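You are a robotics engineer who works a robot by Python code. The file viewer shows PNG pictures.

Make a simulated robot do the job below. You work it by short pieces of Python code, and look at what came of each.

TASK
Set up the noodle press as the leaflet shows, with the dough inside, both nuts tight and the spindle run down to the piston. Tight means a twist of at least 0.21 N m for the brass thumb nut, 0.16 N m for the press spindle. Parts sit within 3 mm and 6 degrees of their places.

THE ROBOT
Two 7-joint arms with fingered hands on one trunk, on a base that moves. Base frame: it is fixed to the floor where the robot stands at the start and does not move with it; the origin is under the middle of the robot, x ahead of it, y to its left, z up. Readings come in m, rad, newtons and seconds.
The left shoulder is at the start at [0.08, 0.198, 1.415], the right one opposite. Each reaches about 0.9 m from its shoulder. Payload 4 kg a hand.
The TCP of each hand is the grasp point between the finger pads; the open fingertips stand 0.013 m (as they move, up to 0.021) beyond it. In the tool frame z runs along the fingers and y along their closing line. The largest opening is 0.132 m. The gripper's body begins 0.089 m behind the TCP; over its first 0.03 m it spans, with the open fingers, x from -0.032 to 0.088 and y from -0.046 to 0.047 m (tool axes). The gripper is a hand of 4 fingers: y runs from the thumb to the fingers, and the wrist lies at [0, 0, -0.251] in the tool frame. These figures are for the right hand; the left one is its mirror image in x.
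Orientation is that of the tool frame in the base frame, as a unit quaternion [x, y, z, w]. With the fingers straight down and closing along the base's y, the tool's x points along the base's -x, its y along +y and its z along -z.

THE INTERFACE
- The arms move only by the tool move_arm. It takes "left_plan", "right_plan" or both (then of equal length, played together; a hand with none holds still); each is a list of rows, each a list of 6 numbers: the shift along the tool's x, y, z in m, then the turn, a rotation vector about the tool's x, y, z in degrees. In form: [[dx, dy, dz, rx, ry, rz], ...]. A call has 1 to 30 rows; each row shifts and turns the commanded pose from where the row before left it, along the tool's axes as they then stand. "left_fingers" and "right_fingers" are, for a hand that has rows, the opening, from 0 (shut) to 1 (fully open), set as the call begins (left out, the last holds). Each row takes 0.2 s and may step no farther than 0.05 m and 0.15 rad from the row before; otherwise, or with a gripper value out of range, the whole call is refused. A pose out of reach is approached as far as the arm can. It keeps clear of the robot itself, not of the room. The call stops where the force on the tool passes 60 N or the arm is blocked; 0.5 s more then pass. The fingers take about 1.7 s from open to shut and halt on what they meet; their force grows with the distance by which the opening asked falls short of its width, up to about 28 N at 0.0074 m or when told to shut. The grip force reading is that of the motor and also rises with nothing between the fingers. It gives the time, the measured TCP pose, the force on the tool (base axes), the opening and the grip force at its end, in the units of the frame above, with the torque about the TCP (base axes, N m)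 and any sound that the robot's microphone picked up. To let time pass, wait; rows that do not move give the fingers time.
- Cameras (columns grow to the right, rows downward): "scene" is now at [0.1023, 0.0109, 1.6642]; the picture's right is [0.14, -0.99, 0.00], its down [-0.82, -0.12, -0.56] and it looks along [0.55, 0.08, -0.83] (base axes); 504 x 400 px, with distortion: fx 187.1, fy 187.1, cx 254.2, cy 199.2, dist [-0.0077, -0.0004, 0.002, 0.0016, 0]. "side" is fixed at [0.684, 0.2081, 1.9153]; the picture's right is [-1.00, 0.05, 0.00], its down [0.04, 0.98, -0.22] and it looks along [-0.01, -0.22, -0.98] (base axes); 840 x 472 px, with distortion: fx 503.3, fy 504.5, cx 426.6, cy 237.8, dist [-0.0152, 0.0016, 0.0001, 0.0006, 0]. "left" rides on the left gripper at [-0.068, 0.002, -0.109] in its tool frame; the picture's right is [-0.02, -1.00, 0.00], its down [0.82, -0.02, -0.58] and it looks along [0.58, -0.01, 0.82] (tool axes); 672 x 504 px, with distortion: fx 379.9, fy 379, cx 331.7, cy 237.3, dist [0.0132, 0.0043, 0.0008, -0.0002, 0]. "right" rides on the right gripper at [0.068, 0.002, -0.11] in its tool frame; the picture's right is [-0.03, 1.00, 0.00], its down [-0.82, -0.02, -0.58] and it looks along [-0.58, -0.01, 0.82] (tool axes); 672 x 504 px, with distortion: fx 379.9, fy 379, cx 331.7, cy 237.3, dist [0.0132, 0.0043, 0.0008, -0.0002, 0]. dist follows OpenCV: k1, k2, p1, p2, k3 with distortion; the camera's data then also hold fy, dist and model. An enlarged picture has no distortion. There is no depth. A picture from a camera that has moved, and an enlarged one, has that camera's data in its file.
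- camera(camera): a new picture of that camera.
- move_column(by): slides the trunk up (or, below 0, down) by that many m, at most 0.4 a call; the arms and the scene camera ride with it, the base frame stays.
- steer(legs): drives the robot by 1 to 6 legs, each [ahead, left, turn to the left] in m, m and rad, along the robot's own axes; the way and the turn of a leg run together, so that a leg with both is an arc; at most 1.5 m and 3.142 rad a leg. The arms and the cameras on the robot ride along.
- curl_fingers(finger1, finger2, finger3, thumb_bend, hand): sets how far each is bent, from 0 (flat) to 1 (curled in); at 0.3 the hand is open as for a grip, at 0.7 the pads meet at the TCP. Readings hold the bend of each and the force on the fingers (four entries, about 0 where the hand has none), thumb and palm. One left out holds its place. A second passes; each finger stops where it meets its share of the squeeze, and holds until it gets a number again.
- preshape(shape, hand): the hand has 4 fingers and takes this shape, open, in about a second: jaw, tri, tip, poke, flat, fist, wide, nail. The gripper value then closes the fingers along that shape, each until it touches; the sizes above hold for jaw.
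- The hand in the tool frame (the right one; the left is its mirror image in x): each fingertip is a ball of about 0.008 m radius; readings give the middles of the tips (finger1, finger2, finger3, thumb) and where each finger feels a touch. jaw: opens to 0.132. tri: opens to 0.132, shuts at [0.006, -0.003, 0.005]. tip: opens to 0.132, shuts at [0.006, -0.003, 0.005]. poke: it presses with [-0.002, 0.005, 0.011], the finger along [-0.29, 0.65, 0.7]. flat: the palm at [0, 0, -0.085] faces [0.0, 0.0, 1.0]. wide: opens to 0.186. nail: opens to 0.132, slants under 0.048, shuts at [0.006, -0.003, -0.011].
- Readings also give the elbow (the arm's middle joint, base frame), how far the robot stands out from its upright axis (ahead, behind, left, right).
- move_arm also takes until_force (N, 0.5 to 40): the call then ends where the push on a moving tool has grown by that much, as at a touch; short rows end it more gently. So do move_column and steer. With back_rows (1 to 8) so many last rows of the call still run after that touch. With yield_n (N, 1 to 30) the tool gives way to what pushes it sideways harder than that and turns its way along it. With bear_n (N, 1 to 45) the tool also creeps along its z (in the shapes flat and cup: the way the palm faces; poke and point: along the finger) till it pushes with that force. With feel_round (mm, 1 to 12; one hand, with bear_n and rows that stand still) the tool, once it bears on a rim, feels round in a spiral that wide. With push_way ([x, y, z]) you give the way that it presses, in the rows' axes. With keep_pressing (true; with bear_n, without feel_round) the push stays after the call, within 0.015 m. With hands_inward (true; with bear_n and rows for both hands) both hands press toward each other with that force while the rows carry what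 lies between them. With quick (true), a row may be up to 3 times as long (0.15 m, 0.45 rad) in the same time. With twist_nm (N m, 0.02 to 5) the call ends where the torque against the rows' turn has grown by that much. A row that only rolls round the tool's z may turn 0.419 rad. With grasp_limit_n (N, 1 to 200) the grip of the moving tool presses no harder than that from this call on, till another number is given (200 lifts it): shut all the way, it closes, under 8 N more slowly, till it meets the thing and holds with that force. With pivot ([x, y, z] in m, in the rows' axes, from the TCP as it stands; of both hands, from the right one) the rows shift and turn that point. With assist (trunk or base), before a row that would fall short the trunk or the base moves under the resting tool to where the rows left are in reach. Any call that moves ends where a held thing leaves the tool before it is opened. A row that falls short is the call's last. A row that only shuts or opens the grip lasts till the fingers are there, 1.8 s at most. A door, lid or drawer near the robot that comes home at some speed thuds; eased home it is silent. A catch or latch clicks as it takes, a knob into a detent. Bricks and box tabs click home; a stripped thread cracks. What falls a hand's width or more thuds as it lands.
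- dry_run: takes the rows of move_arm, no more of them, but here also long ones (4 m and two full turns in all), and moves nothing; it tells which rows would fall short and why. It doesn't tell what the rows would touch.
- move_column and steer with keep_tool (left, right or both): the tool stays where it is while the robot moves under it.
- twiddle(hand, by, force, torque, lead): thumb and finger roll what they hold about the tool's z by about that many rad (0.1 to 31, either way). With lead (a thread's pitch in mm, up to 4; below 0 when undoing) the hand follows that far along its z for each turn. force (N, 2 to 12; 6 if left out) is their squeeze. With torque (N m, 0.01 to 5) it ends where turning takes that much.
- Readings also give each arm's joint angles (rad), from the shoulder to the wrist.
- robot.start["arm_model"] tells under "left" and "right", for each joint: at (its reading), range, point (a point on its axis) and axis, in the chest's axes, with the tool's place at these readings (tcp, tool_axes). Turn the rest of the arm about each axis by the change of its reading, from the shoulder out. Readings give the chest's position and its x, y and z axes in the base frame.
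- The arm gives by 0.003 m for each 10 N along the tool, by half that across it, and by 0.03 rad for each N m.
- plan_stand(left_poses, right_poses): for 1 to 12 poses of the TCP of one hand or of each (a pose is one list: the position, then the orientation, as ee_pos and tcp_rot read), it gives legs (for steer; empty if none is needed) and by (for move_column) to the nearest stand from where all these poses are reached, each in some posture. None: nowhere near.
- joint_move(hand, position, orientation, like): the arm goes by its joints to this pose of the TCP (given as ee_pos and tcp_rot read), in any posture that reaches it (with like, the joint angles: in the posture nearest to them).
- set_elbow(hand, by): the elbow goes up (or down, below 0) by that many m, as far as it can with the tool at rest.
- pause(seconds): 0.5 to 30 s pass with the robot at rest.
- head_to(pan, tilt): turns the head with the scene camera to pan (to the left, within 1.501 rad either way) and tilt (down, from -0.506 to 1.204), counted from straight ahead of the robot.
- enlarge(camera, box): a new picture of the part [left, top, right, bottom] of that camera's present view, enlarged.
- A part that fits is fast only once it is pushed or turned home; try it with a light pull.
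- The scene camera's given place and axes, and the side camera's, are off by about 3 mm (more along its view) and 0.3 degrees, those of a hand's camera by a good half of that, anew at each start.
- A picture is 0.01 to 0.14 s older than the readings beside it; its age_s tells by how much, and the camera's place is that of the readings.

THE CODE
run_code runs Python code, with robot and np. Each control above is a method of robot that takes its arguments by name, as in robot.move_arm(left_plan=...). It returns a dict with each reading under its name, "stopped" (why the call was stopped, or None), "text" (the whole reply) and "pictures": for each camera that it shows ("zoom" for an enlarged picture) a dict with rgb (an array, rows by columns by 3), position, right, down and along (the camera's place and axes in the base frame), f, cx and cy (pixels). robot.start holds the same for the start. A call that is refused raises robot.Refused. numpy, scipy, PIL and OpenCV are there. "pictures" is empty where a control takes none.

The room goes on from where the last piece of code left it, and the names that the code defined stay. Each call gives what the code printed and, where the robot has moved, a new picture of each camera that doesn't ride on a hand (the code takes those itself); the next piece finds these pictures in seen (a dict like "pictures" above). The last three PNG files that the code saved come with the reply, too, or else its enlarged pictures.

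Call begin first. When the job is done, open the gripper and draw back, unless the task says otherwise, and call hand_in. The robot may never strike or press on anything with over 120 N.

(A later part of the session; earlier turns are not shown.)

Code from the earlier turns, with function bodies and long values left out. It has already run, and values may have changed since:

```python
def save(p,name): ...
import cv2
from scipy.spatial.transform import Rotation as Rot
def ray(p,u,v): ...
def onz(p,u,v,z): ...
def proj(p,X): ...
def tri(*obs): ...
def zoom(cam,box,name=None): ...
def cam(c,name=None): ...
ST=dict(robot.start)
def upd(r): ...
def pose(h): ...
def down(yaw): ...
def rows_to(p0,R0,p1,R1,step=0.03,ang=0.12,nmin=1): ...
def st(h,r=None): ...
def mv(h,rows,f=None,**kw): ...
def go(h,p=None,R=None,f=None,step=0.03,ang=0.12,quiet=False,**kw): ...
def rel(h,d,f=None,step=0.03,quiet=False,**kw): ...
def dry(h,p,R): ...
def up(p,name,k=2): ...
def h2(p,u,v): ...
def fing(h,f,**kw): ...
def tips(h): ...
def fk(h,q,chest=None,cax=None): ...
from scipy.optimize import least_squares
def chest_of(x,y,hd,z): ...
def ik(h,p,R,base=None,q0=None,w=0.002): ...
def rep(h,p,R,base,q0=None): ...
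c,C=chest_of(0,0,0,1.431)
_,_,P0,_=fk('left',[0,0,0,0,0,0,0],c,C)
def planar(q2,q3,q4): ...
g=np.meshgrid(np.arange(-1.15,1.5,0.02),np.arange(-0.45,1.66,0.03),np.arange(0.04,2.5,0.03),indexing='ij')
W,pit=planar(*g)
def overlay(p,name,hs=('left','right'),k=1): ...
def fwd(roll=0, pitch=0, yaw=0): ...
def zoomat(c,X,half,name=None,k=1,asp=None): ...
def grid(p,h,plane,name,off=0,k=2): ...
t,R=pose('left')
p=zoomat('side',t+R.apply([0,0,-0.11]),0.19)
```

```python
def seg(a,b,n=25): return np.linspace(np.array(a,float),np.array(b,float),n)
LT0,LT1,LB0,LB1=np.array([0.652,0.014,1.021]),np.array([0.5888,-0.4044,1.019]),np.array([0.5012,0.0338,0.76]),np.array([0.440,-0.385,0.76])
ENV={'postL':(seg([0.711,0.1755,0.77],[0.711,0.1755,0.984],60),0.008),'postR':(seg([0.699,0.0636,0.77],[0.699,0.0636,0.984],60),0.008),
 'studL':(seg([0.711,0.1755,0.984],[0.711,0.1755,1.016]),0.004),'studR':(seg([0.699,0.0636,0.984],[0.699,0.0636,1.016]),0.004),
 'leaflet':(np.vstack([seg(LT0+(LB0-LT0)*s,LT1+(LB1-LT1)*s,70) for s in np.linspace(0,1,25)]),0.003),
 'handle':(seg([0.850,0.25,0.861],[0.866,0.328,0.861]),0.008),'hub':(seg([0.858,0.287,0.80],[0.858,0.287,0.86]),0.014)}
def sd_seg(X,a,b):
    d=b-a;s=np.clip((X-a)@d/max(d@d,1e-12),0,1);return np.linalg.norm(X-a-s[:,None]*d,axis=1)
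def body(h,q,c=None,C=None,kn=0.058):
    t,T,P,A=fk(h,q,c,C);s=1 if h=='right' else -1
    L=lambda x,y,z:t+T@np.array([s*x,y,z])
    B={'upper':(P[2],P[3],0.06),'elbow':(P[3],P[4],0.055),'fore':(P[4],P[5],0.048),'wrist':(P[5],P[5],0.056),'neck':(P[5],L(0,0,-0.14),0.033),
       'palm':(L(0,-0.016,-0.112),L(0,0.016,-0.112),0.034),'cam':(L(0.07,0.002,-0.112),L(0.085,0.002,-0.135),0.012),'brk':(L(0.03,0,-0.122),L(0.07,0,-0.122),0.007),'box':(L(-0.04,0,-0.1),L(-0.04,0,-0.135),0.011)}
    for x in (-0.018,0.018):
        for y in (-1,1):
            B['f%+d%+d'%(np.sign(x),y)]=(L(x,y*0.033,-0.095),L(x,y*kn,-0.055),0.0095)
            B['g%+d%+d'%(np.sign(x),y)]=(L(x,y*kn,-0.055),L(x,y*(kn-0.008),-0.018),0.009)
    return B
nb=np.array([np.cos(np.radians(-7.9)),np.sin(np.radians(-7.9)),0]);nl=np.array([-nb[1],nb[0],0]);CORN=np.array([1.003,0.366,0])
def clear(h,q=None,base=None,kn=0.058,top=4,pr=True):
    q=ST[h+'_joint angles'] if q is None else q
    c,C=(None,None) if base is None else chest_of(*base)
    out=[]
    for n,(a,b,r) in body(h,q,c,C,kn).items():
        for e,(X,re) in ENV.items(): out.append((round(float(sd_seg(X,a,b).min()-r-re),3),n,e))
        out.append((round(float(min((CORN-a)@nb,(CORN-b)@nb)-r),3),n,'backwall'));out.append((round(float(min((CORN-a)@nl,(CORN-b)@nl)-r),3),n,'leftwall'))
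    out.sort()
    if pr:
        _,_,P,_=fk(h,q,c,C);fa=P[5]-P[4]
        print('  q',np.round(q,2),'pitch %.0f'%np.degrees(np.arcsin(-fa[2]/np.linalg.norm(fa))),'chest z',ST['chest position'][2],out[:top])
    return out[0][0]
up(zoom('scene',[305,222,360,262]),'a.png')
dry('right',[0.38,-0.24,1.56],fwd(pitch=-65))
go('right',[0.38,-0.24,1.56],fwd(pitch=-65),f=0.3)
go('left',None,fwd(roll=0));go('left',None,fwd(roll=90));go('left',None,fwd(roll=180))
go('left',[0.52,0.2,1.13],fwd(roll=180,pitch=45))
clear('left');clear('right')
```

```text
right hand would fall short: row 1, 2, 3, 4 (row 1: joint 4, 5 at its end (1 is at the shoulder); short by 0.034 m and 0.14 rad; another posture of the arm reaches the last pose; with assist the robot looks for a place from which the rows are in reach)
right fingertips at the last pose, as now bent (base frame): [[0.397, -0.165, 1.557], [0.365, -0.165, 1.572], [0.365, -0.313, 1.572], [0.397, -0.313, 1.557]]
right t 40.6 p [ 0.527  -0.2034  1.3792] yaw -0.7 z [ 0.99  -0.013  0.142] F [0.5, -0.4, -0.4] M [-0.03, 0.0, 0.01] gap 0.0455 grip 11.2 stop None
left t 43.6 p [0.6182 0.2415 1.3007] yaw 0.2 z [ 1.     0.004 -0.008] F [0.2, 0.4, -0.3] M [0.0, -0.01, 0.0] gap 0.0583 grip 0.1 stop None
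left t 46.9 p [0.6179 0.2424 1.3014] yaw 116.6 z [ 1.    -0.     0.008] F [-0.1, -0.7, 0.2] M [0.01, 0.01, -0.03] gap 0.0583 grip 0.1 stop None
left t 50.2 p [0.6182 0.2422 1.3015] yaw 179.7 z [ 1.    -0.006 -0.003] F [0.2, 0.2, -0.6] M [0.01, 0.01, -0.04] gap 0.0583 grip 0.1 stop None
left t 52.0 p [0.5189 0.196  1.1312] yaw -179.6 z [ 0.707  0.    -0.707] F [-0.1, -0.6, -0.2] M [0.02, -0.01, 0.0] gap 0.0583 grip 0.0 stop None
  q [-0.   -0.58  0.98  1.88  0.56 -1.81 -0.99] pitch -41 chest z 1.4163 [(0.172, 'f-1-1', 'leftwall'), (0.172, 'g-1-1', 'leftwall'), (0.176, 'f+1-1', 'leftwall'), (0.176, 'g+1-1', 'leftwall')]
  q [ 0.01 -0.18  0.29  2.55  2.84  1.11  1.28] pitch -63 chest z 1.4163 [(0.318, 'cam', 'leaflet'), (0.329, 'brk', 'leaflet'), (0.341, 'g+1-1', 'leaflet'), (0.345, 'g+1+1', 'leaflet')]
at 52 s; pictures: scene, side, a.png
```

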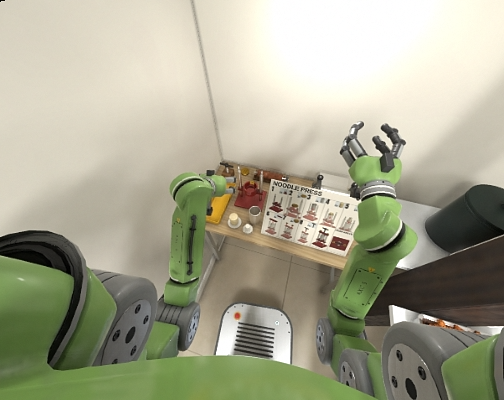

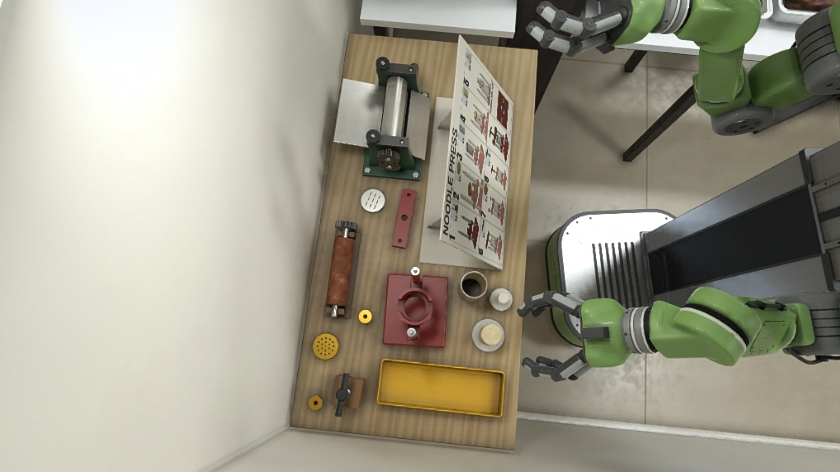

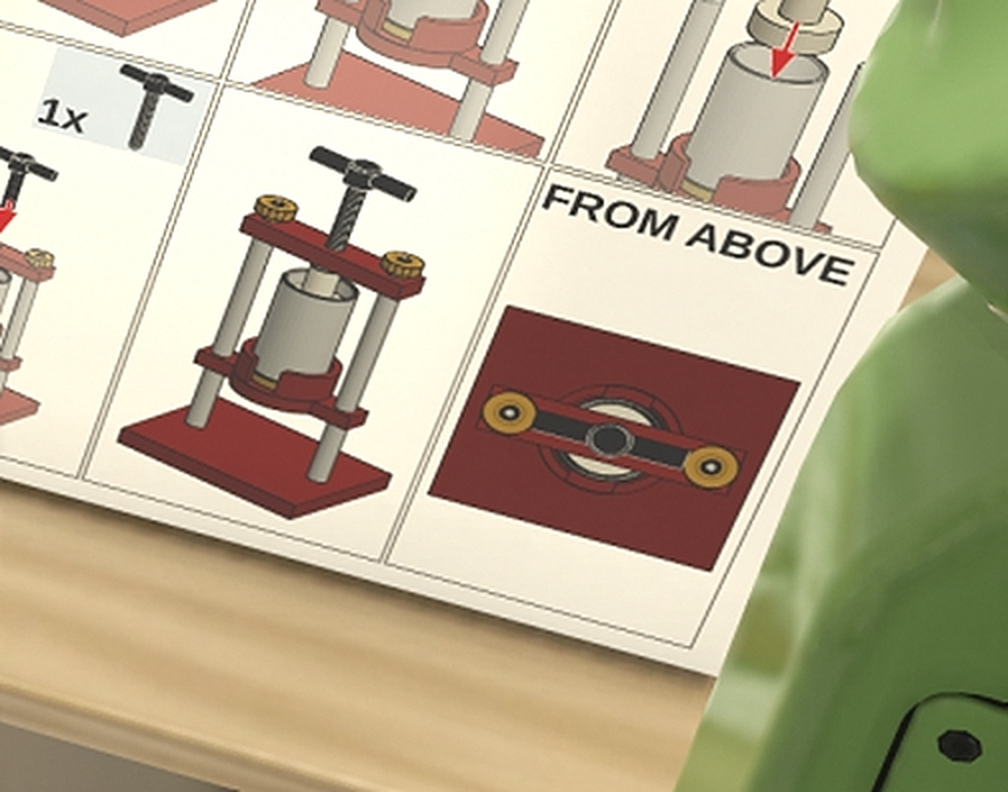

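```python
def jm(h,q):
    t,T,_,_=fk(h,q)
    r=upd(robot.joint_move(hand=h,position=[float(x) for x in t],orientation=[float(x) for x in Rot.from_matrix(T).as_quat()],like=[float(x) for x in q]));st(h);return r
q=[0.0,-0.15,0.35,2.45,2.6,0.2,1.28]
print(fk('right',q)[0]);jm('right',q);clear('right')
print(ST['stands out'],ST['robot x, y, heading'])
for b in [(0.32,0.04,-10,1.42)]:
    clear('left',base=b);clear('right',base=b)
```

```text
[ 0.4497 -0.2193  1.545 ]
right t 53.7 p [ 0.4501 -0.2182  1.5457] yaw -37.2 z [ 0.602 -0.085  0.794] F [0.4, -0.2, 0.8] M [0.01, 0.02, 0.0] gap 0.0385 grip 0.0 stop None
  q [ 0.   -0.2   0.34  2.45  2.39  0.14  1.52] pitch -58 chest z 1.4312 [(0.387, 'elbow', 'leaflet'), (0.392, 'fore', 'leaflet'), (0.398, 'wrist', 'leaflet'), (0.408, 'cam', 'leaflet')]
[0.551, 0.275, 0.275, 0.284] [0.0014, -0.0009, 0.001]
  q [-0.   -0.5   0.82  1.97  0.57 -1.81 -0.99] pitch -41 chest z 1.4312 [(0.096, 'g-1-1', 'backwall'), (0.1, 'g-1+1', 'backwall'), (0.122, 'cam', 'studL'), (0.122, 'f-1-1', 'backwall')]
  q [ 0.   -0.2   0.34  2.45  2.39  0.14  1.52] pitch -58 chest z 1.4312 [(0.147, 'elbow', 'leaflet'), (0.154, 'fore', 'leaflet'), (0.157, 'g+1+1', 'backwall'), (0.174, 'f+1+1', 'backwall')]
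at 54 s; pictures: scene, side
```

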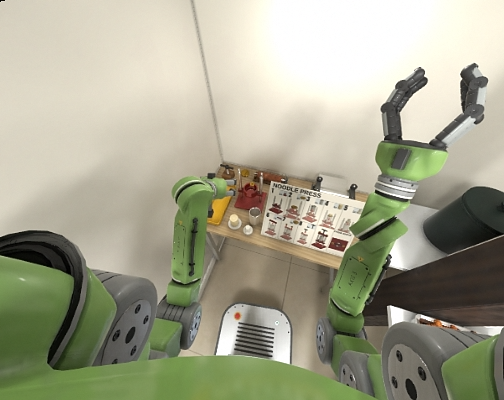

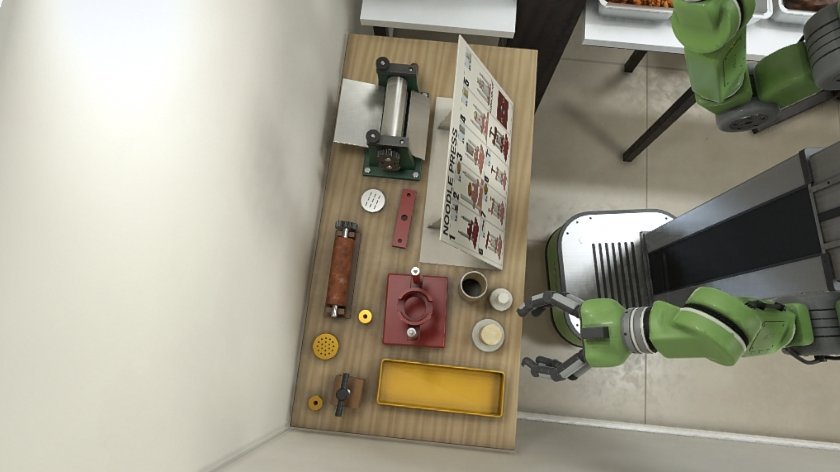

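```python
def drive(x,y,hd,**kw):
    x0,y0,h0=ST['robot x, y, heading'];d=Rot.from_euler('z',-h0).apply([x-x0,y-y0,0]);legs=[]
    if np.linalg.norm(d)>0.003: legs.append([float(d[0]),float(d[1]),0.0])
    if abs(np.radians(hd)-h0)>0.01: legs.append([0.0,0.0,float(np.radians(hd)-h0)])
    r=upd(robot.steer(legs=legs,**kw));print('base',ST['robot x, y, heading'],r['stopped']);return r
r=drive(0.32,0.04,-10)
st('left');clear('left');clear('right')
upd(robot.head_to(pan=0.3,tilt=1.05))
save(cam('left'),'a.png')
```

```text
base [0.3184, 0.0381, -0.174] None
left t 57.3 p [0.8641 0.144  1.1315] yaw 170.4 z [ 0.698 -0.124 -0.705] F [-0.1, -0.2, 0.5] M [-0.01, -0.04, 0.01] gap 0.0583 grip 0.0 stop None
  q [-0.   -0.5   0.82  1.96  0.57 -1.82 -0.99] pitch -41 chest z 1.4305 [(0.097, 'g-1-1', 'backwall'), (0.1, 'g-1+1', 'backwall'), (0.122, 'f-1-1', 'backwall'), (0.122, 'g+1-1', 'backwall')]
  q [ 0.   -0.2   0.34  2.45  2.39  0.15  1.52] pitch -58 chest z 1.4305 [(0.154, 'elbow', 'leaflet'), (0.156, 'g+1+1', 'backwall'), (0.161, 'fore', 'leaflet'), (0.173, 'f+1+1', 'backwall')]
at 58 s; pictures: scene, side, a.png
```

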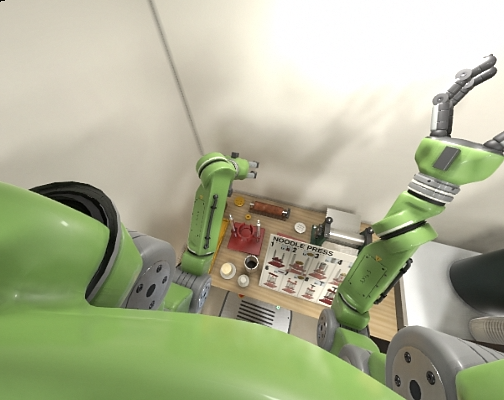

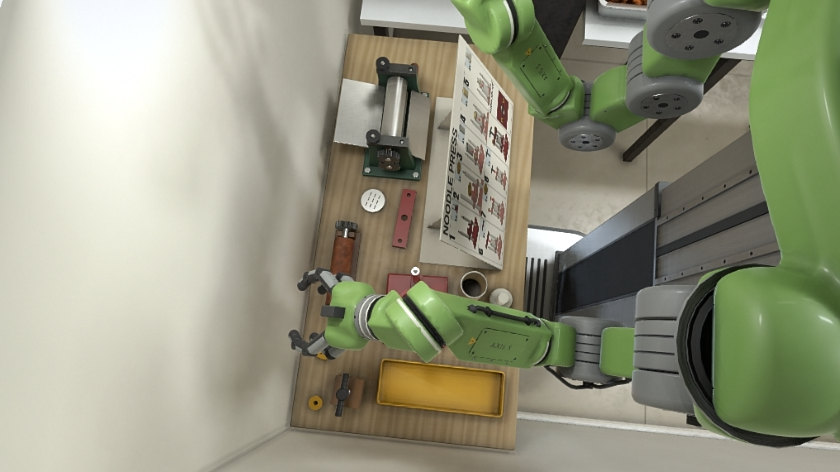

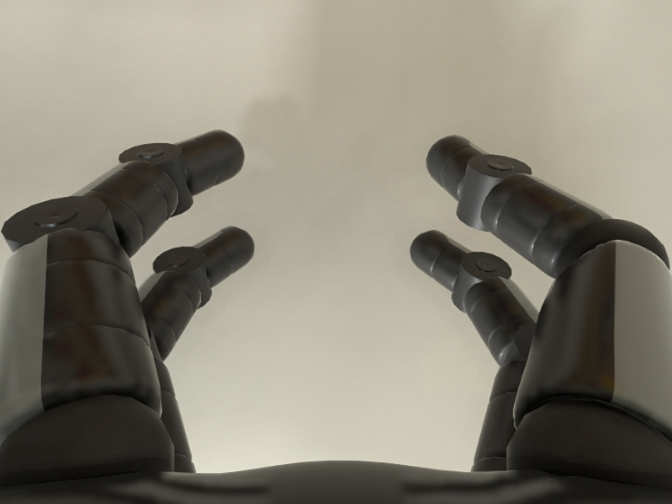

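```python
def sgo(h,p=None,R=None,f=None,chunk=0.06,minc=0.012,kn=0.058,step=0.02,**kw):
    p0,R0=pose(h);p=p0 if p is None else np.array(p,float);R=R0 if R is None else R
    rv=(R0.inv()*R).as_rotvec();n=int(max(1,np.ceil(np.linalg.norm(p-p0)/chunk),np.ceil(np.linalg.norm(rv)/0.6)))
    for i in range(1,n+1):
        pi=p0+(p-p0)*i/n;Ri=R0*Rot.from_rotvec(rv*i/n)
        q,e,_,_=ik(h,pi,Ri);c=clear(h,q,kn=kn,pr=False)
        if c<minc:
            print('HALT predicted clearance at',pi,'ikerr',round(e,4));clear(h,q,kn=kn);st(h);return False
        r=go(h,pi,Ri,f,step=step,quiet=True,**kw)
        if r['stopped'] or 'out of reach' in r['text']:
            print('HALT',[l for l in r['text'].split('\n') if 'reach' in l or 'stop' in l]);st(h);clear(h,kn=kn);return False
    st(h);clear(h,kn=kn);return True
sgo('left',[0.80,0.15,1.07],down(172),f=0.8)
sgo('left',[0.74,0.115,1.05],down(172))
L1=cam('left','a.png')
L1z=zoomat('left',[0.705,0.119,0.9],0.11,'b.png',2)
```

```text
left t 60.9 p [0.7994 0.1502 1.0715] yaw 171.7 z [-0.002 -0.002 -1.   ] F [-0.4, 0.1, -0.3] M [-0.01, 0.03, -0.01] gap 0.1058 grip 0.1 stop None
  q [-0.01 -0.46  1.47  1.02  1.19 -2.75 -0.34] pitch -26 chest z 1.4313 [(0.099, 'g+1-1', 'studL'), (0.101, 'g+1+1', 'studR'), (0.109, 'g+1+1', 'studL'), (0.115, 'wrist', 'backwall')]
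left t 62.8 p [0.7394 0.1156 1.05  ] yaw 172.1 z [-0.002 -0.004 -1.   ] F [-0.1, -0.2, -0.5] M [0.01, -0.02, -0.01] gap 0.1058 grip 0.0 stop None
  q [-0.16 -0.71  1.48  1.23  1.12 -2.66 -0.26] pitch -24 chest z 1.4308 [(0.041, 'g+1+1', 'studR'), (0.042, 'g+1-1', 'studL'), (0.06, 'g-1+1', 'studR'), (0.062, 'g-1-1', 'studL')]
at 63 s; pictures: scene, side, a.png, b.png
```

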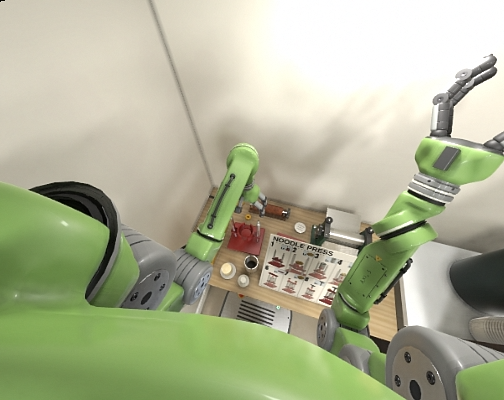

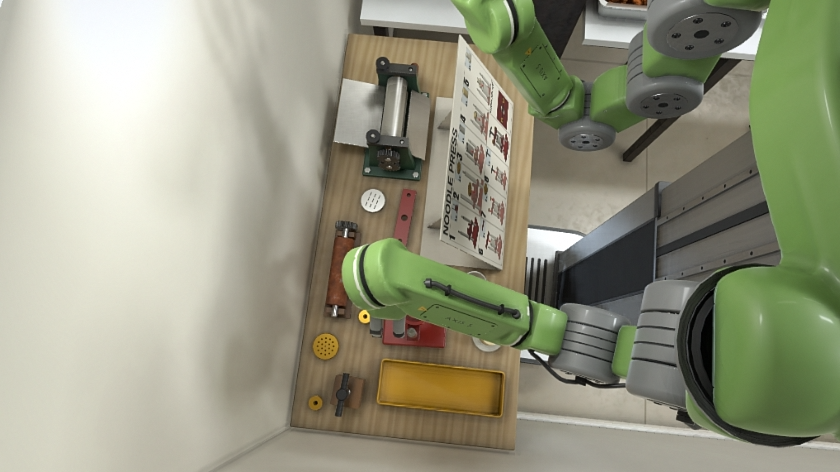

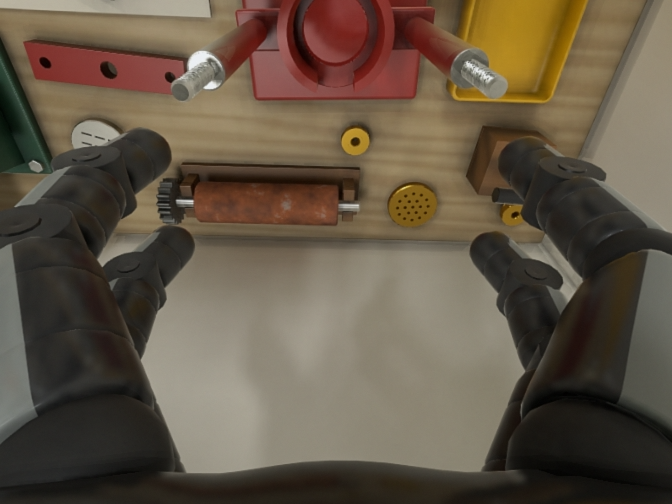

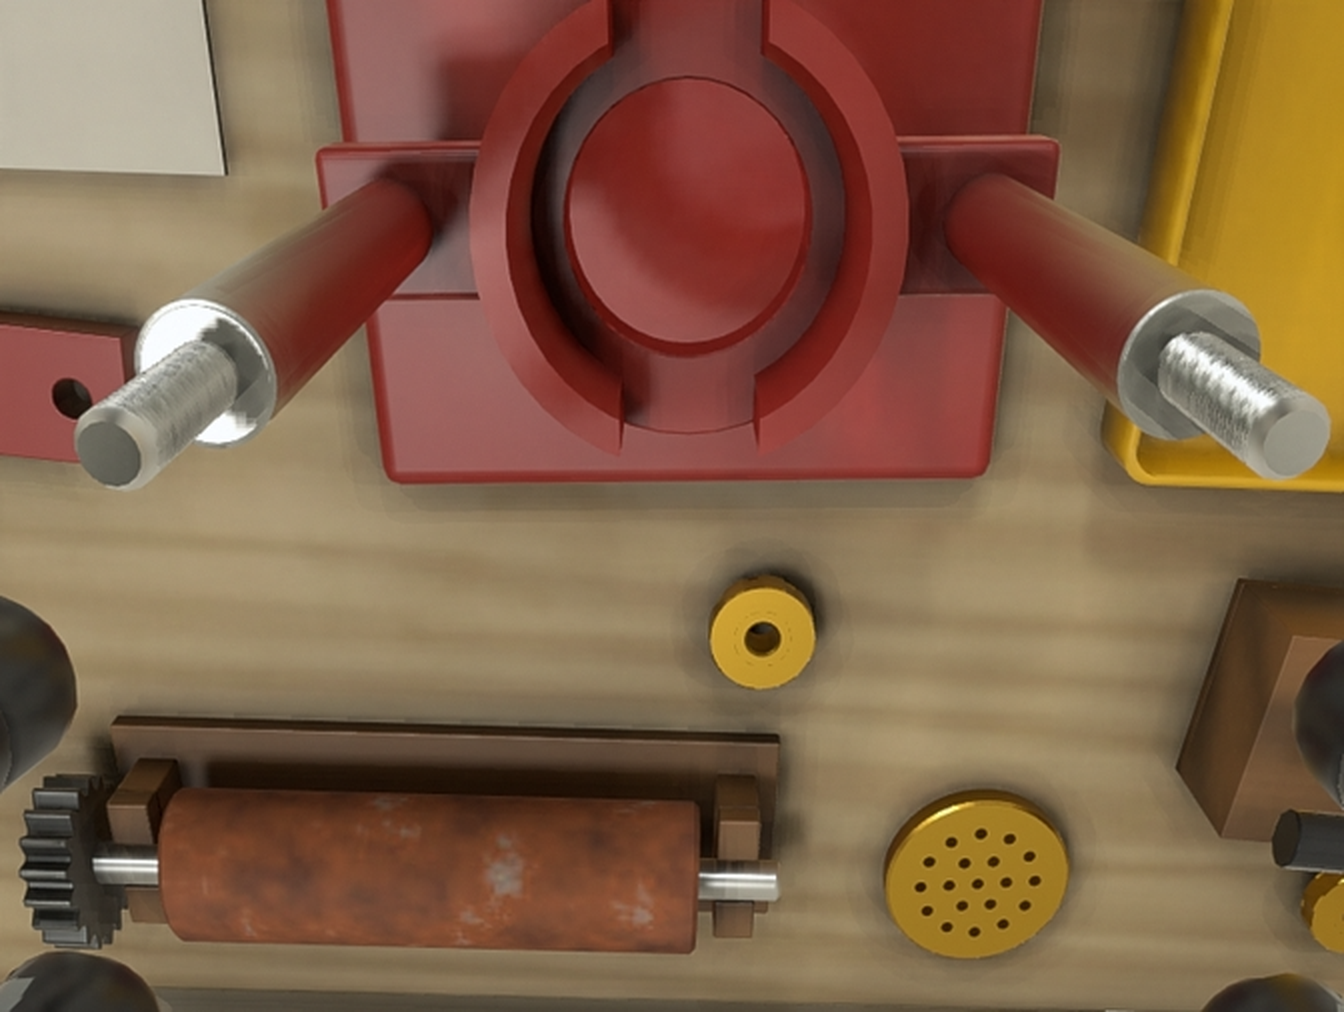

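```python
from scipy.ndimage import map_coordinates,gaussian_filter
from scipy.optimize import minimize
def rect(p,X,half,n=300):
    g=np.linspace(-half,half,n);A,B=np.meshgrid(g,g,indexing='ij')   # image up=+x, left=+y
    W=np.stack([X[0]-A,X[1]-B,np.full_like(A,X[2])],-1).reshape(-1,3)
    uv=proj(p,W).reshape(n,n,2).astype(np.float32)
    return cv2.remap(p['rgb'],uv[...,0],uv[...,1],cv2.INTER_CUBIC,borderMode=cv2.BORDER_CONSTANT)
def circfit(p,X,r,srch=0.004,rtol=0.12,n=300,arc=None):
    X=np.array(X,float);half=r*1.25+srch;im=rect(p,X,half,n);s=2*half/(n-1)
    g=np.stack([gaussian_filter(im[...,k].astype(float),1.2) for k in range(3)])
    gy,gx=np.gradient(g,axis=(1,2));th=np.linspace(0,2*np.pi,120,endpoint=False)
    if arc is not None:
        az=np.degrees(np.arctan2(-np.sin(th),-np.cos(th)));th=th[np.array([any((a-lo)%360<=(hi-lo) for lo,hi in arc) for a in az])]
    co,si=np.cos(th),np.sin(th)
    def sc(v,o=1):
        a=v[0]+v[2]*co;b=v[1]+v[2]*si
        e=sum((map_coordinates(gy[k],[a,b],order=o)*co+map_coordinates(gx[k],[a,b],order=o)*si)**2 for k in range(3))
        return -np.mean(e**0.25)
    c=(n-1)/2;S=srch/s;stp=max(1.5,S/12)
    cand=sorted((sc((c+i,c+j,rr),0),c+i,c+j,rr) for i in np.arange(-S,S+.1,stp) for j in np.arange(-S,S+.1,stp) for rr in np.arange(r/s*(1-rtol),r/s*(1+rtol)+.1,2.0))[:4]
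    o=min((minimize(sc,x[1:],method='Nelder-Mead',options=dict(xatol=.02,initial_simplex=np.array(x[1:])+np.vstack([np.zeros(3),np.eye(3)]))) for x in cand),key=lambda o:o.fun)
    a,b,rr=o.x;Y=np.array([X[0]-(a-c)*s,X[1]-(b-c)*s,X[2]])
    for t in np.linspace(0,2*np.pi,36,endpoint=False): cv2.circle(im,(int(round(b+rr*np.sin(t))),int(round(a+rr*np.cos(t)))),1,(0,255,255),-1)
    cv2.drawMarker(im,(int(round(b)),int(round(a))),(0,255,0),cv2.MARKER_CROSS,10)
    return Y,rr*s,im
def circ(c,X,r,**kw):
    p=cam(c);u,v=proj(p,X);H,W=p['rgb'].shape[:2]
    if not(0<u<W and 0<v<H) or (np.array(X)-p['position'])@p['along']<0.02: return None
    hw=max(W/12,1.5*(r*1.25+0.004)*p['f']/((np.array(X)-p['position'])@p['along'])*W/H);hh=hw*H/W
    z=zoom(c,[max(0,u-hw),max(0,v-hh),min(W,u+hw),min(H,v+hh)])
    Y,rr,im=circfit(z,X,r,**kw);return Y,rr,im,z
def tiles(ims,name,w=5):
    ims=list(ims);w=min(w,len(ims))
    while len(ims)%w: ims.append(np.zeros_like(ims[0]))
    save(np.vstack([np.hstack(ims[i:i+w]) for i in range(0,len(ims),w)]),name)
FE={'studL':([0.711,0.1755,1.019],0.003),'studR':([0.699,0.0636,1.019],0.003),'hole':([0.705,0.119,0.852],0.0235),'nut1':([0.8193,0.1284,0.7733],0.0047),'die':([0.9098,0.1897,0.7674],0.0297)}
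OBS=[];TL=[]
def view(names):
    t,R=pose('left')
    for n in names:
        X,r=FE[n];o=circ('left',X,r)
        if o is None: continue
        Y,rr,im,z=o;cv2.putText(im,'%d %s'%(len(OBS),n),(3,14),0,0.5,(255,255,255),1);TL.append(im)
        OBS.append(dict(n=n,Y=Y,r=rr,o=np.array(z['position']),t=t,R=R));print(len(OBS)-1,n,Y,round(rr,4))
view(FE)
sgo('left',[0.665,0.125,1.05],down(172));view(FE)
sgo('left',[0.715,0.18,1.05],down(100));view(FE)
tiles(TL,'a.png')
```

```text
0 studL [0.7127 0.1777 1.019 ] 0.003
1 studR [0.7009 0.0652 1.019 ] 0.003
2 hole [0.7057 0.1215 0.852 ] 0.0225
3 nut1 [0.822  0.1309 0.7733] 0.0052
4 die [0.9121 0.1927 0.7674] 0.029
left t 65.2 p [0.6648 0.1256 1.0482] yaw 172.1 z [ 0.003  0.008 -1.   ] F [0.2, -0.4, 0.2] M [0.01, -0.01, -0.01] gap 0.1058 grip 0.2 stop None
  q [-0.22 -1.05  1.5   1.54  1.08 -2.62 -0.23] pitch -24 chest z 1.4307 [(0.044, 'g-1-1', 'studL'), (0.045, 'g-1+1', 'studR'), (0.065, 'g+1-1', 'studL'), (0.067, 'g-1+1', 'leaflet')]
5 studL [0.7146 0.179  1.019 ] 0.003
6 studR [0.7028 0.0657 1.019 ] 0.003
7 hole [0.7051 0.1228 0.852 ] 0.0225
8 nut1 [0.8239 0.1322 0.7733] 0.0046
9 die [0.9152 0.1946 0.7674] 0.0292
left t 69.0 p [0.715  0.1815 1.0496] yaw 99.8 z [-0.003 -0.003 -1.   ] F [0.3, -0.1, -0.1] M [-0.05, -0.02, 0.0] gap 0.1058 grip 0.2 stop None
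  q [ 0.04 -0.83  1.41  1.45  1.2  -2.75 -1.64] pitch -26 chest z 1.4333 [(0.059, 'g-1+1', 'studL'), (0.061, 'g+1+1', 'studL'), (0.065, 'g-1-1', 'studL'), (0.066, 'g+1-1', 'studL')]
10 studL [0.7128 0.1757 1.019 ] 0.003
11 studR [0.7009 0.0617 1.019 ] 0.003
12 hole [0.7059 0.1179 0.852 ] 0.0234
13 nut1 [0.8215 0.1286 0.7733] 0.0052
14 die [0.9116 0.1914 0.7674] 0.029
at 69 s; pictures: scene, side, a.png
```

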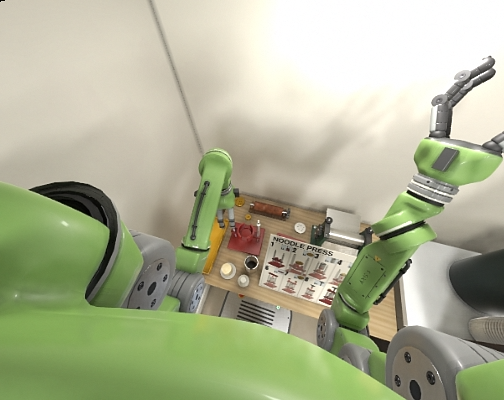

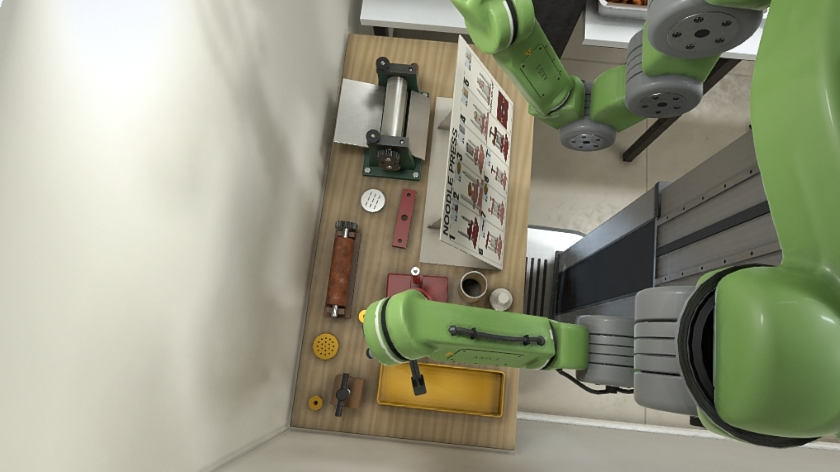

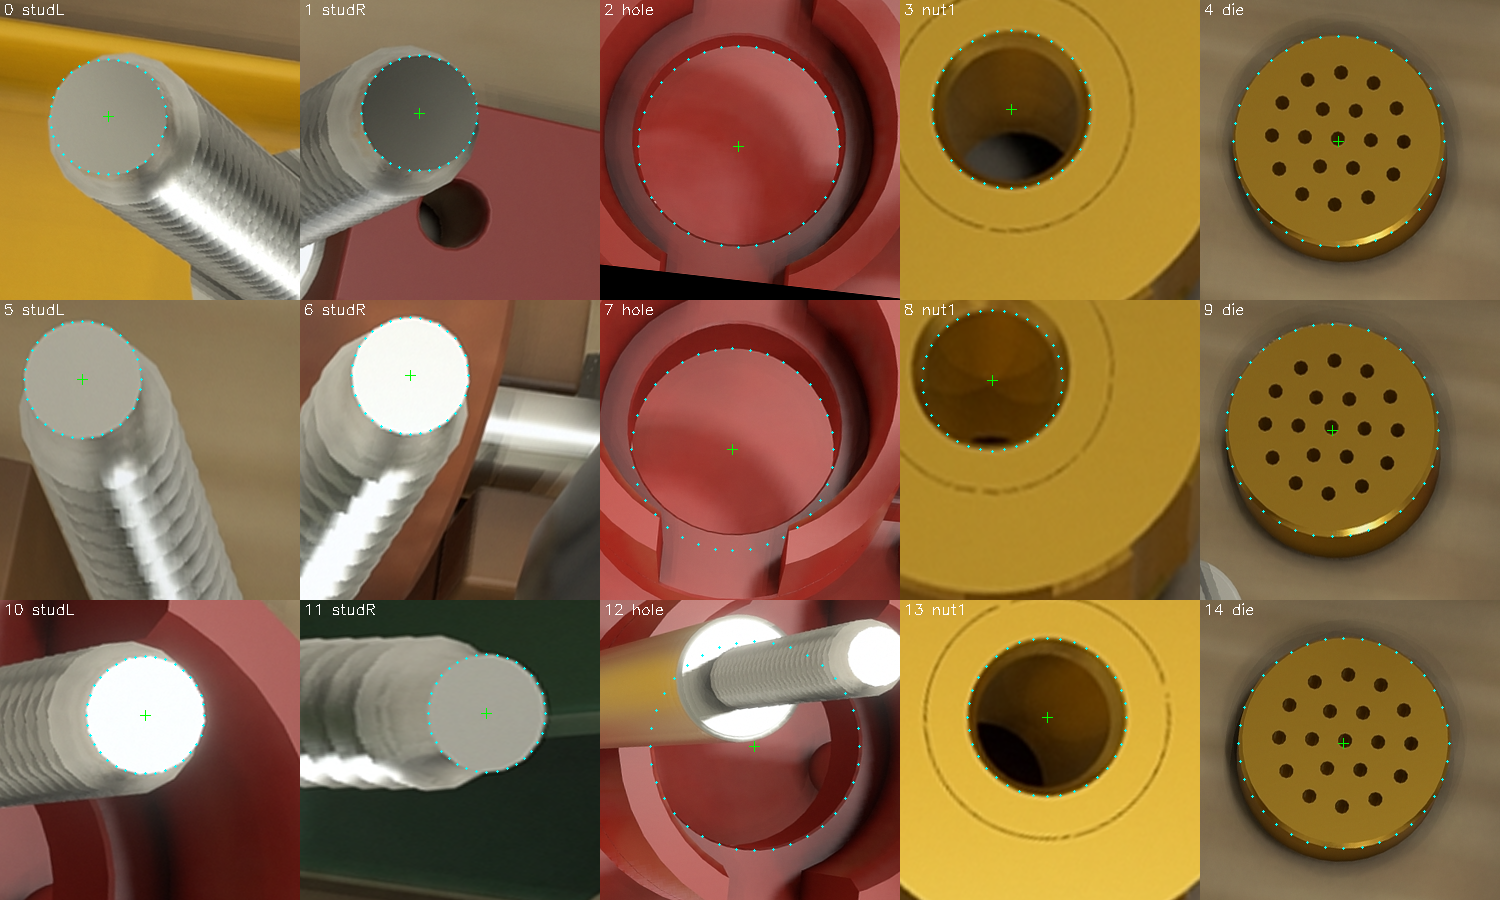

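```python
FE={'studL':([0.7128,0.177,1.021],0.003),'studR':([0.7009,0.0645,1.021],0.003),'nut1':([0.8215,0.130,0.776],0.0052),'die':([0.9116,0.192,0.770],0.029)}
TL=[]
sgo('left',[0.76,0.22,1.05],down(100));view(FE)
sgo('left',[0.74,0.11,1.05],down(180))
sgo('left',[0.74,0.05,1.06],down(255));view(FE)
sgo('left',[0.78,0.10,1.05],down(300));view(FE)
tiles(TL,'a.png',4)
```

```text
left t 70.3 p [0.7619 0.2206 1.0519] yaw 100.0 z [ 0.001  0.004 -1.   ] F [-0.3, 0.2, 0.1] M [0.02, -0.01, -0.01] gap 0.1058 grip 0.1 stop None
  q [ 0.17 -0.64  1.38  1.3   1.21 -2.77 -1.75] pitch -27 chest z 1.4326 [(0.044, 'g-1+1', 'studL'), (0.063, 'g+1+1', 'studL'), (0.07, 'g-1+1', 'postL'), (0.079, 'f-1+1', 'studL')]
15 studL [0.7145 0.1778 1.021 ] 0.0029
16 studR [0.703  0.0666 1.021 ] 0.003
17 nut1 [0.8227 0.1296 0.776 ] 0.0052
18 die [0.9128 0.1914 0.77  ] 0.028
left t 74.2 p [0.7381 0.1103 1.0508] yaw -179.8 z [ 0.002  0.004 -1.   ] F [-1.2, 0.0, 0.0] M [-0.02, 0.03, 0.01] gap 0.1058 grip 0.0 stop None
  q [-0.18 -0.77  1.59  1.14  1.02 -2.56 -0.19] pitch -22 chest z 1.4304 [(0.044, 'g+1-1', 'studL'), (0.045, 'g+1+1', 'studR'), (0.06, 'g-1-1', 'studL'), (0.066, 'g-1+1', 'studR')]
left t 78.0 p [0.7393 0.051  1.0599] yaw -105.1 z [-0.004  0.002 -1.   ] F [0.6, 0.0, 0.1] M [0.0, -0.02, -0.01] gap 0.1058 grip 0.0 stop None
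  q [-0.33 -0.64  1.61  1.01  1.08 -2.62  1.33] pitch -24 chest z 1.4227 [(0.052, 'g-1-1', 'studR'), (0.053, 'g+1-1', 'studR'), (0.062, 'g+1-1', 'leaflet'), (0.079, 'g-1-1', 'postR')]
19 studL [0.7111 0.1754 1.021 ] 0.0029
20 studR [0.6996 0.0647 1.021 ] 0.0029
21 nut1 [0.8193 0.1309 0.776 ] 0.0052
22 die [0.909 0.192 0.77 ] 0.0288
left t 81.1 p [0.7791 0.1015 1.0494] yaw -60.1 z [-0.005 -0.004 -1.   ] F [0.4, -0.2, 0.0] M [0.02, 0.0, -0.02] gap 0.1058 grip 0.1 stop None
  q [-0.16 -0.55  1.56  0.96  1.06 -2.59  1.91] pitch -23 chest z 1.419 [(0.052, 'g-1-1', 'studR'), (0.056, 'g+1-1', 'studR'), (0.076, 'g-1-1', 'postR'), (0.079, 'g+1-1', 'postR')]
23 studL [0.7121 0.1753 1.021 ] 0.003
24 studR [0.7012 0.0685 1.021 ] 0.0031
25 nut1 [0.8195 0.1305 0.776 ] 0.0052
26 die [0.9096 0.1916 0.77  ] 0.0286
at 81 s; pictures: scene, side, a.png
```

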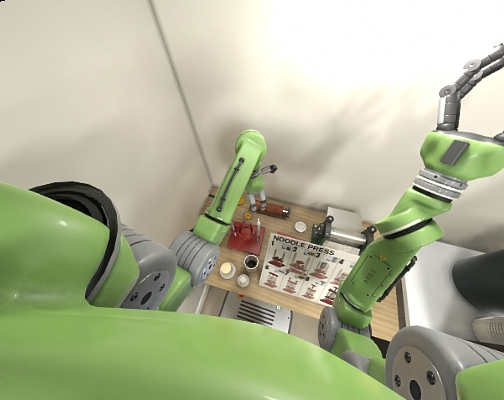

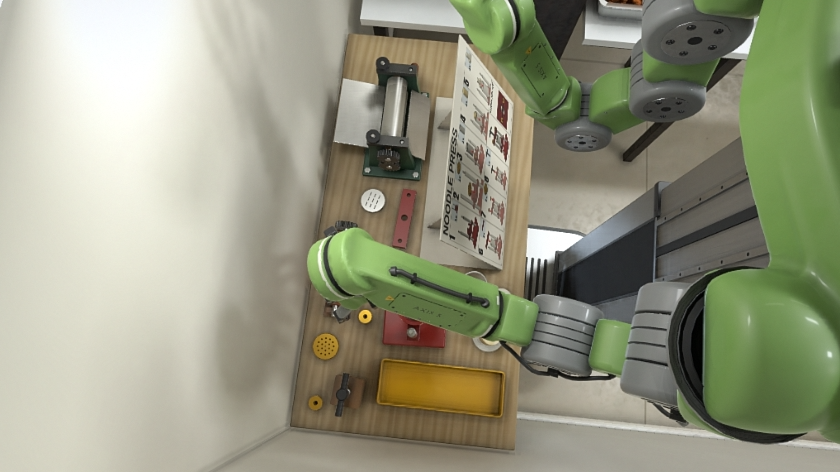

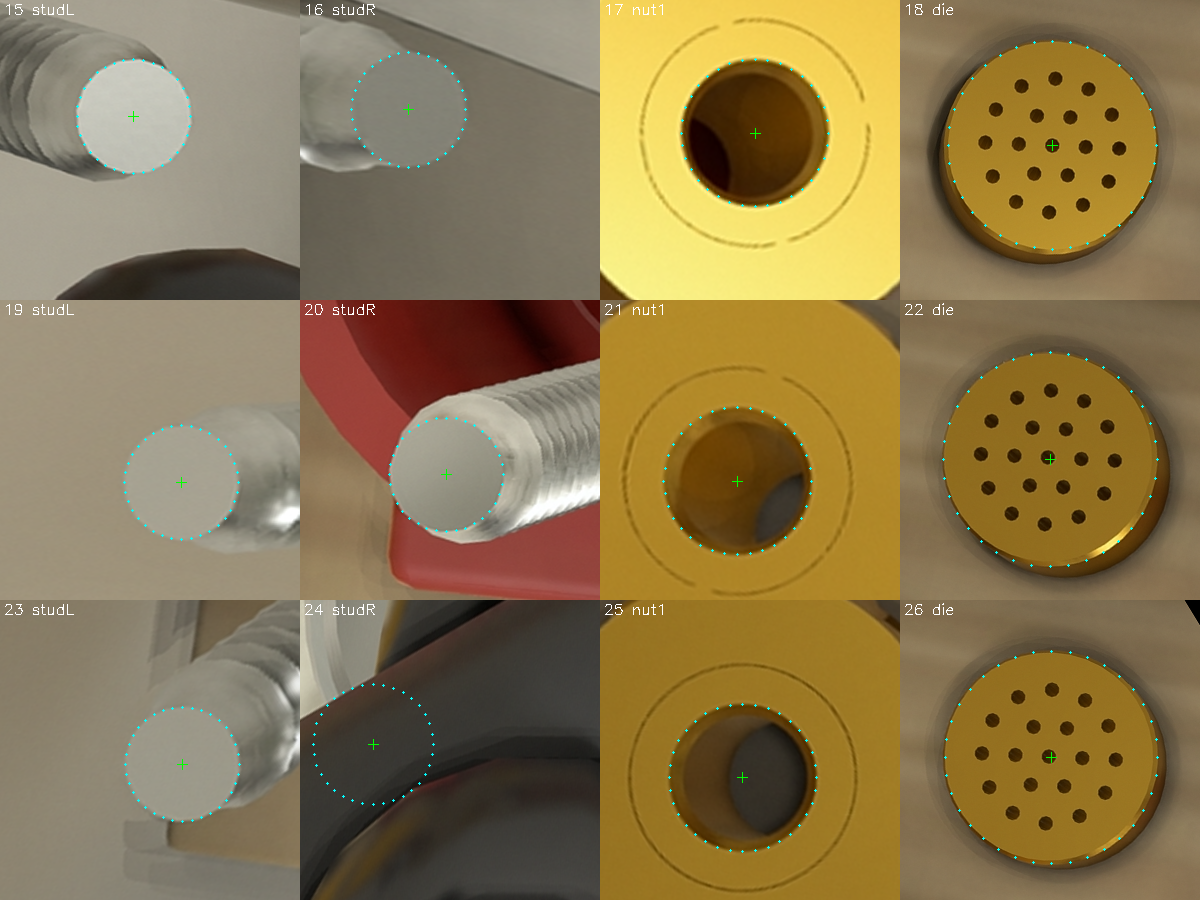

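```python
bad={2,7,12,8,24}
def bundle(OBS,bad,pr=True):
    use=[o for i,o in enumerate(OBS) if i not in bad];names=sorted({o['n'] for o in use})
    x0=np.r_[np.zeros(6),np.concatenate([np.mean([o['Y'] for o in use if o['n']==n],0) for n in names])]
    def f(x):
        r=[]
        for o in use:
            X=x[6+3*names.index(o['n']):][:3];oo=o['o']+o['R'].apply(x[:3]);d=o['Y']-o['o'];d/=np.linalg.norm(d)
            d=Rot.from_rotvec(o['R'].apply(x[3:6])).apply(d);e=X-oo;r.append((e-d*(e@d))/0.0005)
        return np.r_[np.concatenate(r),x[:3]/0.0015,x[3:6]/0.003]
    s=least_squares(f,x0,x_scale=0.001);x=s.x;sig=np.sqrt(np.diag(np.linalg.inv(s.jac.T@s.jac)))
    print('dt',x[:3],sig[:3],'dr deg',np.degrees(x[3:6]),np.degrees(sig[3:6]))
    for i,n in enumerate(names): print(n,x[6+3*i:9+3*i],sig[6+3*i:9+3*i])
    print('res mm',np.round(np.linalg.norm(s.fun[:-6].reshape(-1,3),axis=1)*0.5,2))
    return x[:6],{n:x[6+3*i:9+3*i] for i,n in enumerate(names)}
CAL,PT=bundle(OBS,bad)
print(np.linalg.norm(PT['studL']-PT['studR']),(PT['studL']+PT['studR'])/2)
```

```text
dt [-0.0004  0.0004 -0.0003] [0.0006 0.0004 0.0015] dr deg [-0.0058 -0.1145  0.3427] [0.0465 0.1059 0.127 ]
die [0.9117 0.1912 0.768 ] [0.0008 0.0005 0.0025]
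nut1 [0.8207 0.1297 0.7745] [0.0004 0.0003 0.0024]
studL [0.7125 0.177  1.0197] [0.0003 0.0003 0.0016]
studR [0.7001 0.065  1.0201] [0.0004 0.0004 0.0016]
res mm [0.28 0.41 0.27 0.73 1.07 0.78 1.71 0.83 1.09 0.97 1.15 0.6  0.89 0.71 0.72 0.45 0.29 0.05 0.66 0.14 0.57 0.29]
0.11270357755735903 [0.7063 0.121  1.0199]
at 81 s; pictures: none, as the robot has not moved
```

```python
for k,n in (('postL','studL'),('postR','studR')):
    x,y,_=PT[n];ENV[k]=(seg([x,y,0.77],[x,y,0.985],60),0.008);ENV[n]=(seg([x,y,0.985],[x,y,1.017]),0.004)
sgo('left',[0.82,0.14,1.03],down(235),f=0.5)
sgo('left',[0.88,0.18,0.99],down(170))
sgo('left',[0.9117,0.1912,0.86],down(170),kn=0.06,chunk=0.04)
save(cam('left'),'a.png')
```

```text
left t 84.0 p [0.8183 0.1408 1.0271] yaw -125.0 z [ 0.008  0.006 -1.   ] F [0.0, 0.1, 0.8] M [0.01, 0.03, -0.01] gap 0.0654 grip 0.0 stop None
  q [-0.04 -0.35  1.29  1.04  1.05 -2.59  0.66] pitch -23 chest z 1.4198 [(0.052, 'g+1-1', 'studL'), (0.066, 'g-1-1', 'studL'), (0.068, 'g+1-1', 'postL'), (0.069, 'f+1-1', 'studL')]
left t 87.1 p [0.8803 0.1806 0.9906] yaw 170.1 z [ 0.006 -0.001 -1.   ] F [-0.1, -0.5, 0.3] M [-0.01, -0.04, 0.0] gap 0.0654 grip 0.0 stop None
  q [ 0.08  0.03  0.79  1.13  1.   -2.52 -0.65] pitch -21 chest z 1.4211 [(0.042, 'wrist', 'backwall'), (0.046, 'box', 'backwall'), (0.05, 'fore', 'backwall'), (0.063, 'palm', 'backwall')]
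HALT predicted clearance at [0.9117 0.1912 0.86  ] ikerr 0.0
  q [ 0.11  0.29  0.34  0.95  0.62 -1.92 -1.06] pitch -0 chest z 1.4212 [(0.01, 'wrist', 'backwall'), (0.015, 'box', 'backwall'), (0.018, 'fore', 'backwall'), (0.032, 'palm', 'backwall')]
left t 89.7 p [0.9054 0.1891 0.8944] yaw 170.1 z [-0.002 -0.002 -1.   ] F [-0.1, -0.3, 0.9] M [0.0, 0.0, 0.01] gap 0.0654 grip 0.1 stop None
at 90 s; pictures: scene, side, a.png
```

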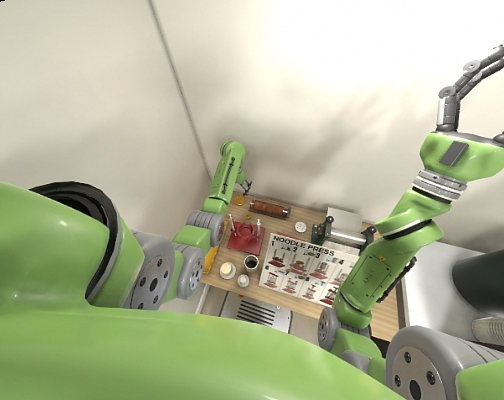

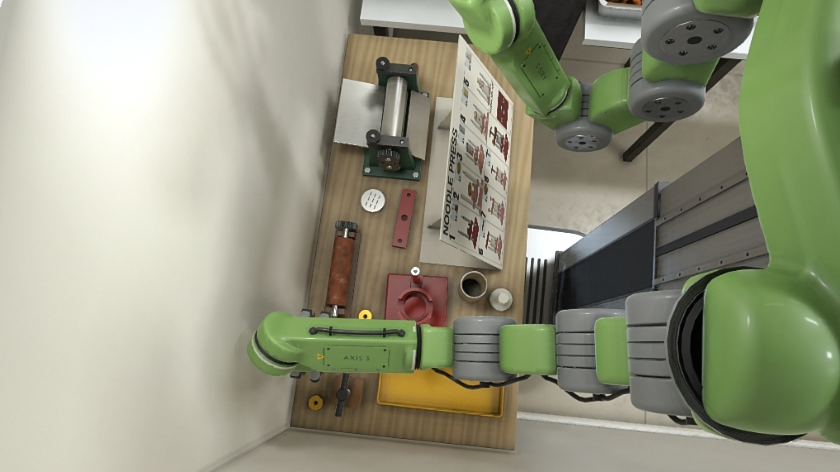

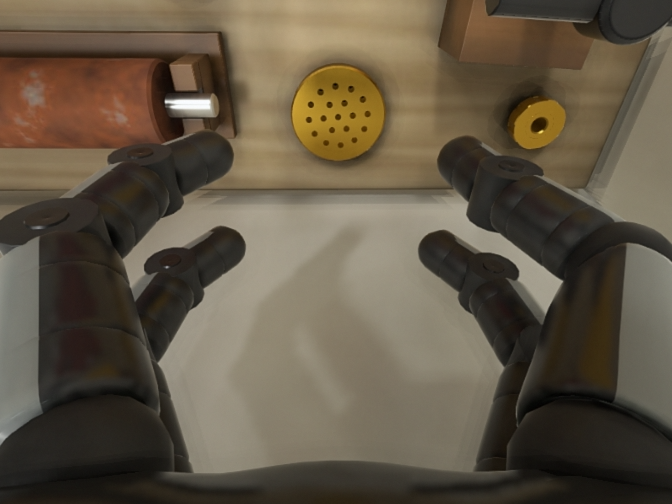

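```python
Lw=zoom('left',[470,60,672,260]);up(Lw,'a.png')
t,T,P,A=fk('left',ST['left_joint angles']);print(P[5])
Dw=zoomat('side',P[5],0.14);overlay(Dw,'b.png',('left',))
clear('left',top=8)
Sw=zoom('scene',[140,0,260,200]);up(Sw,'c.png')
```

```text
[0.9043 0.1884 1.1464]
  q [ 0.11  0.21  0.45  1.03  0.71 -2.08 -0.97] pitch -7 chest z 1.4212 [(0.017, 'wrist', 'backwall'), (0.022, 'box', 'backwall'), (0.025, 'fore', 'backwall'), (0.039, 'palm', 'backwall'), (0.04, 'neck', 'backwall'), (0.044, 'f-1-1', 'backwall'), (0.044, 'g-1-1', 'backwall'), (0.047, 'f-1+1', 'backwall')]
at 90 s; pictures: a.png, b.png, c.png
```

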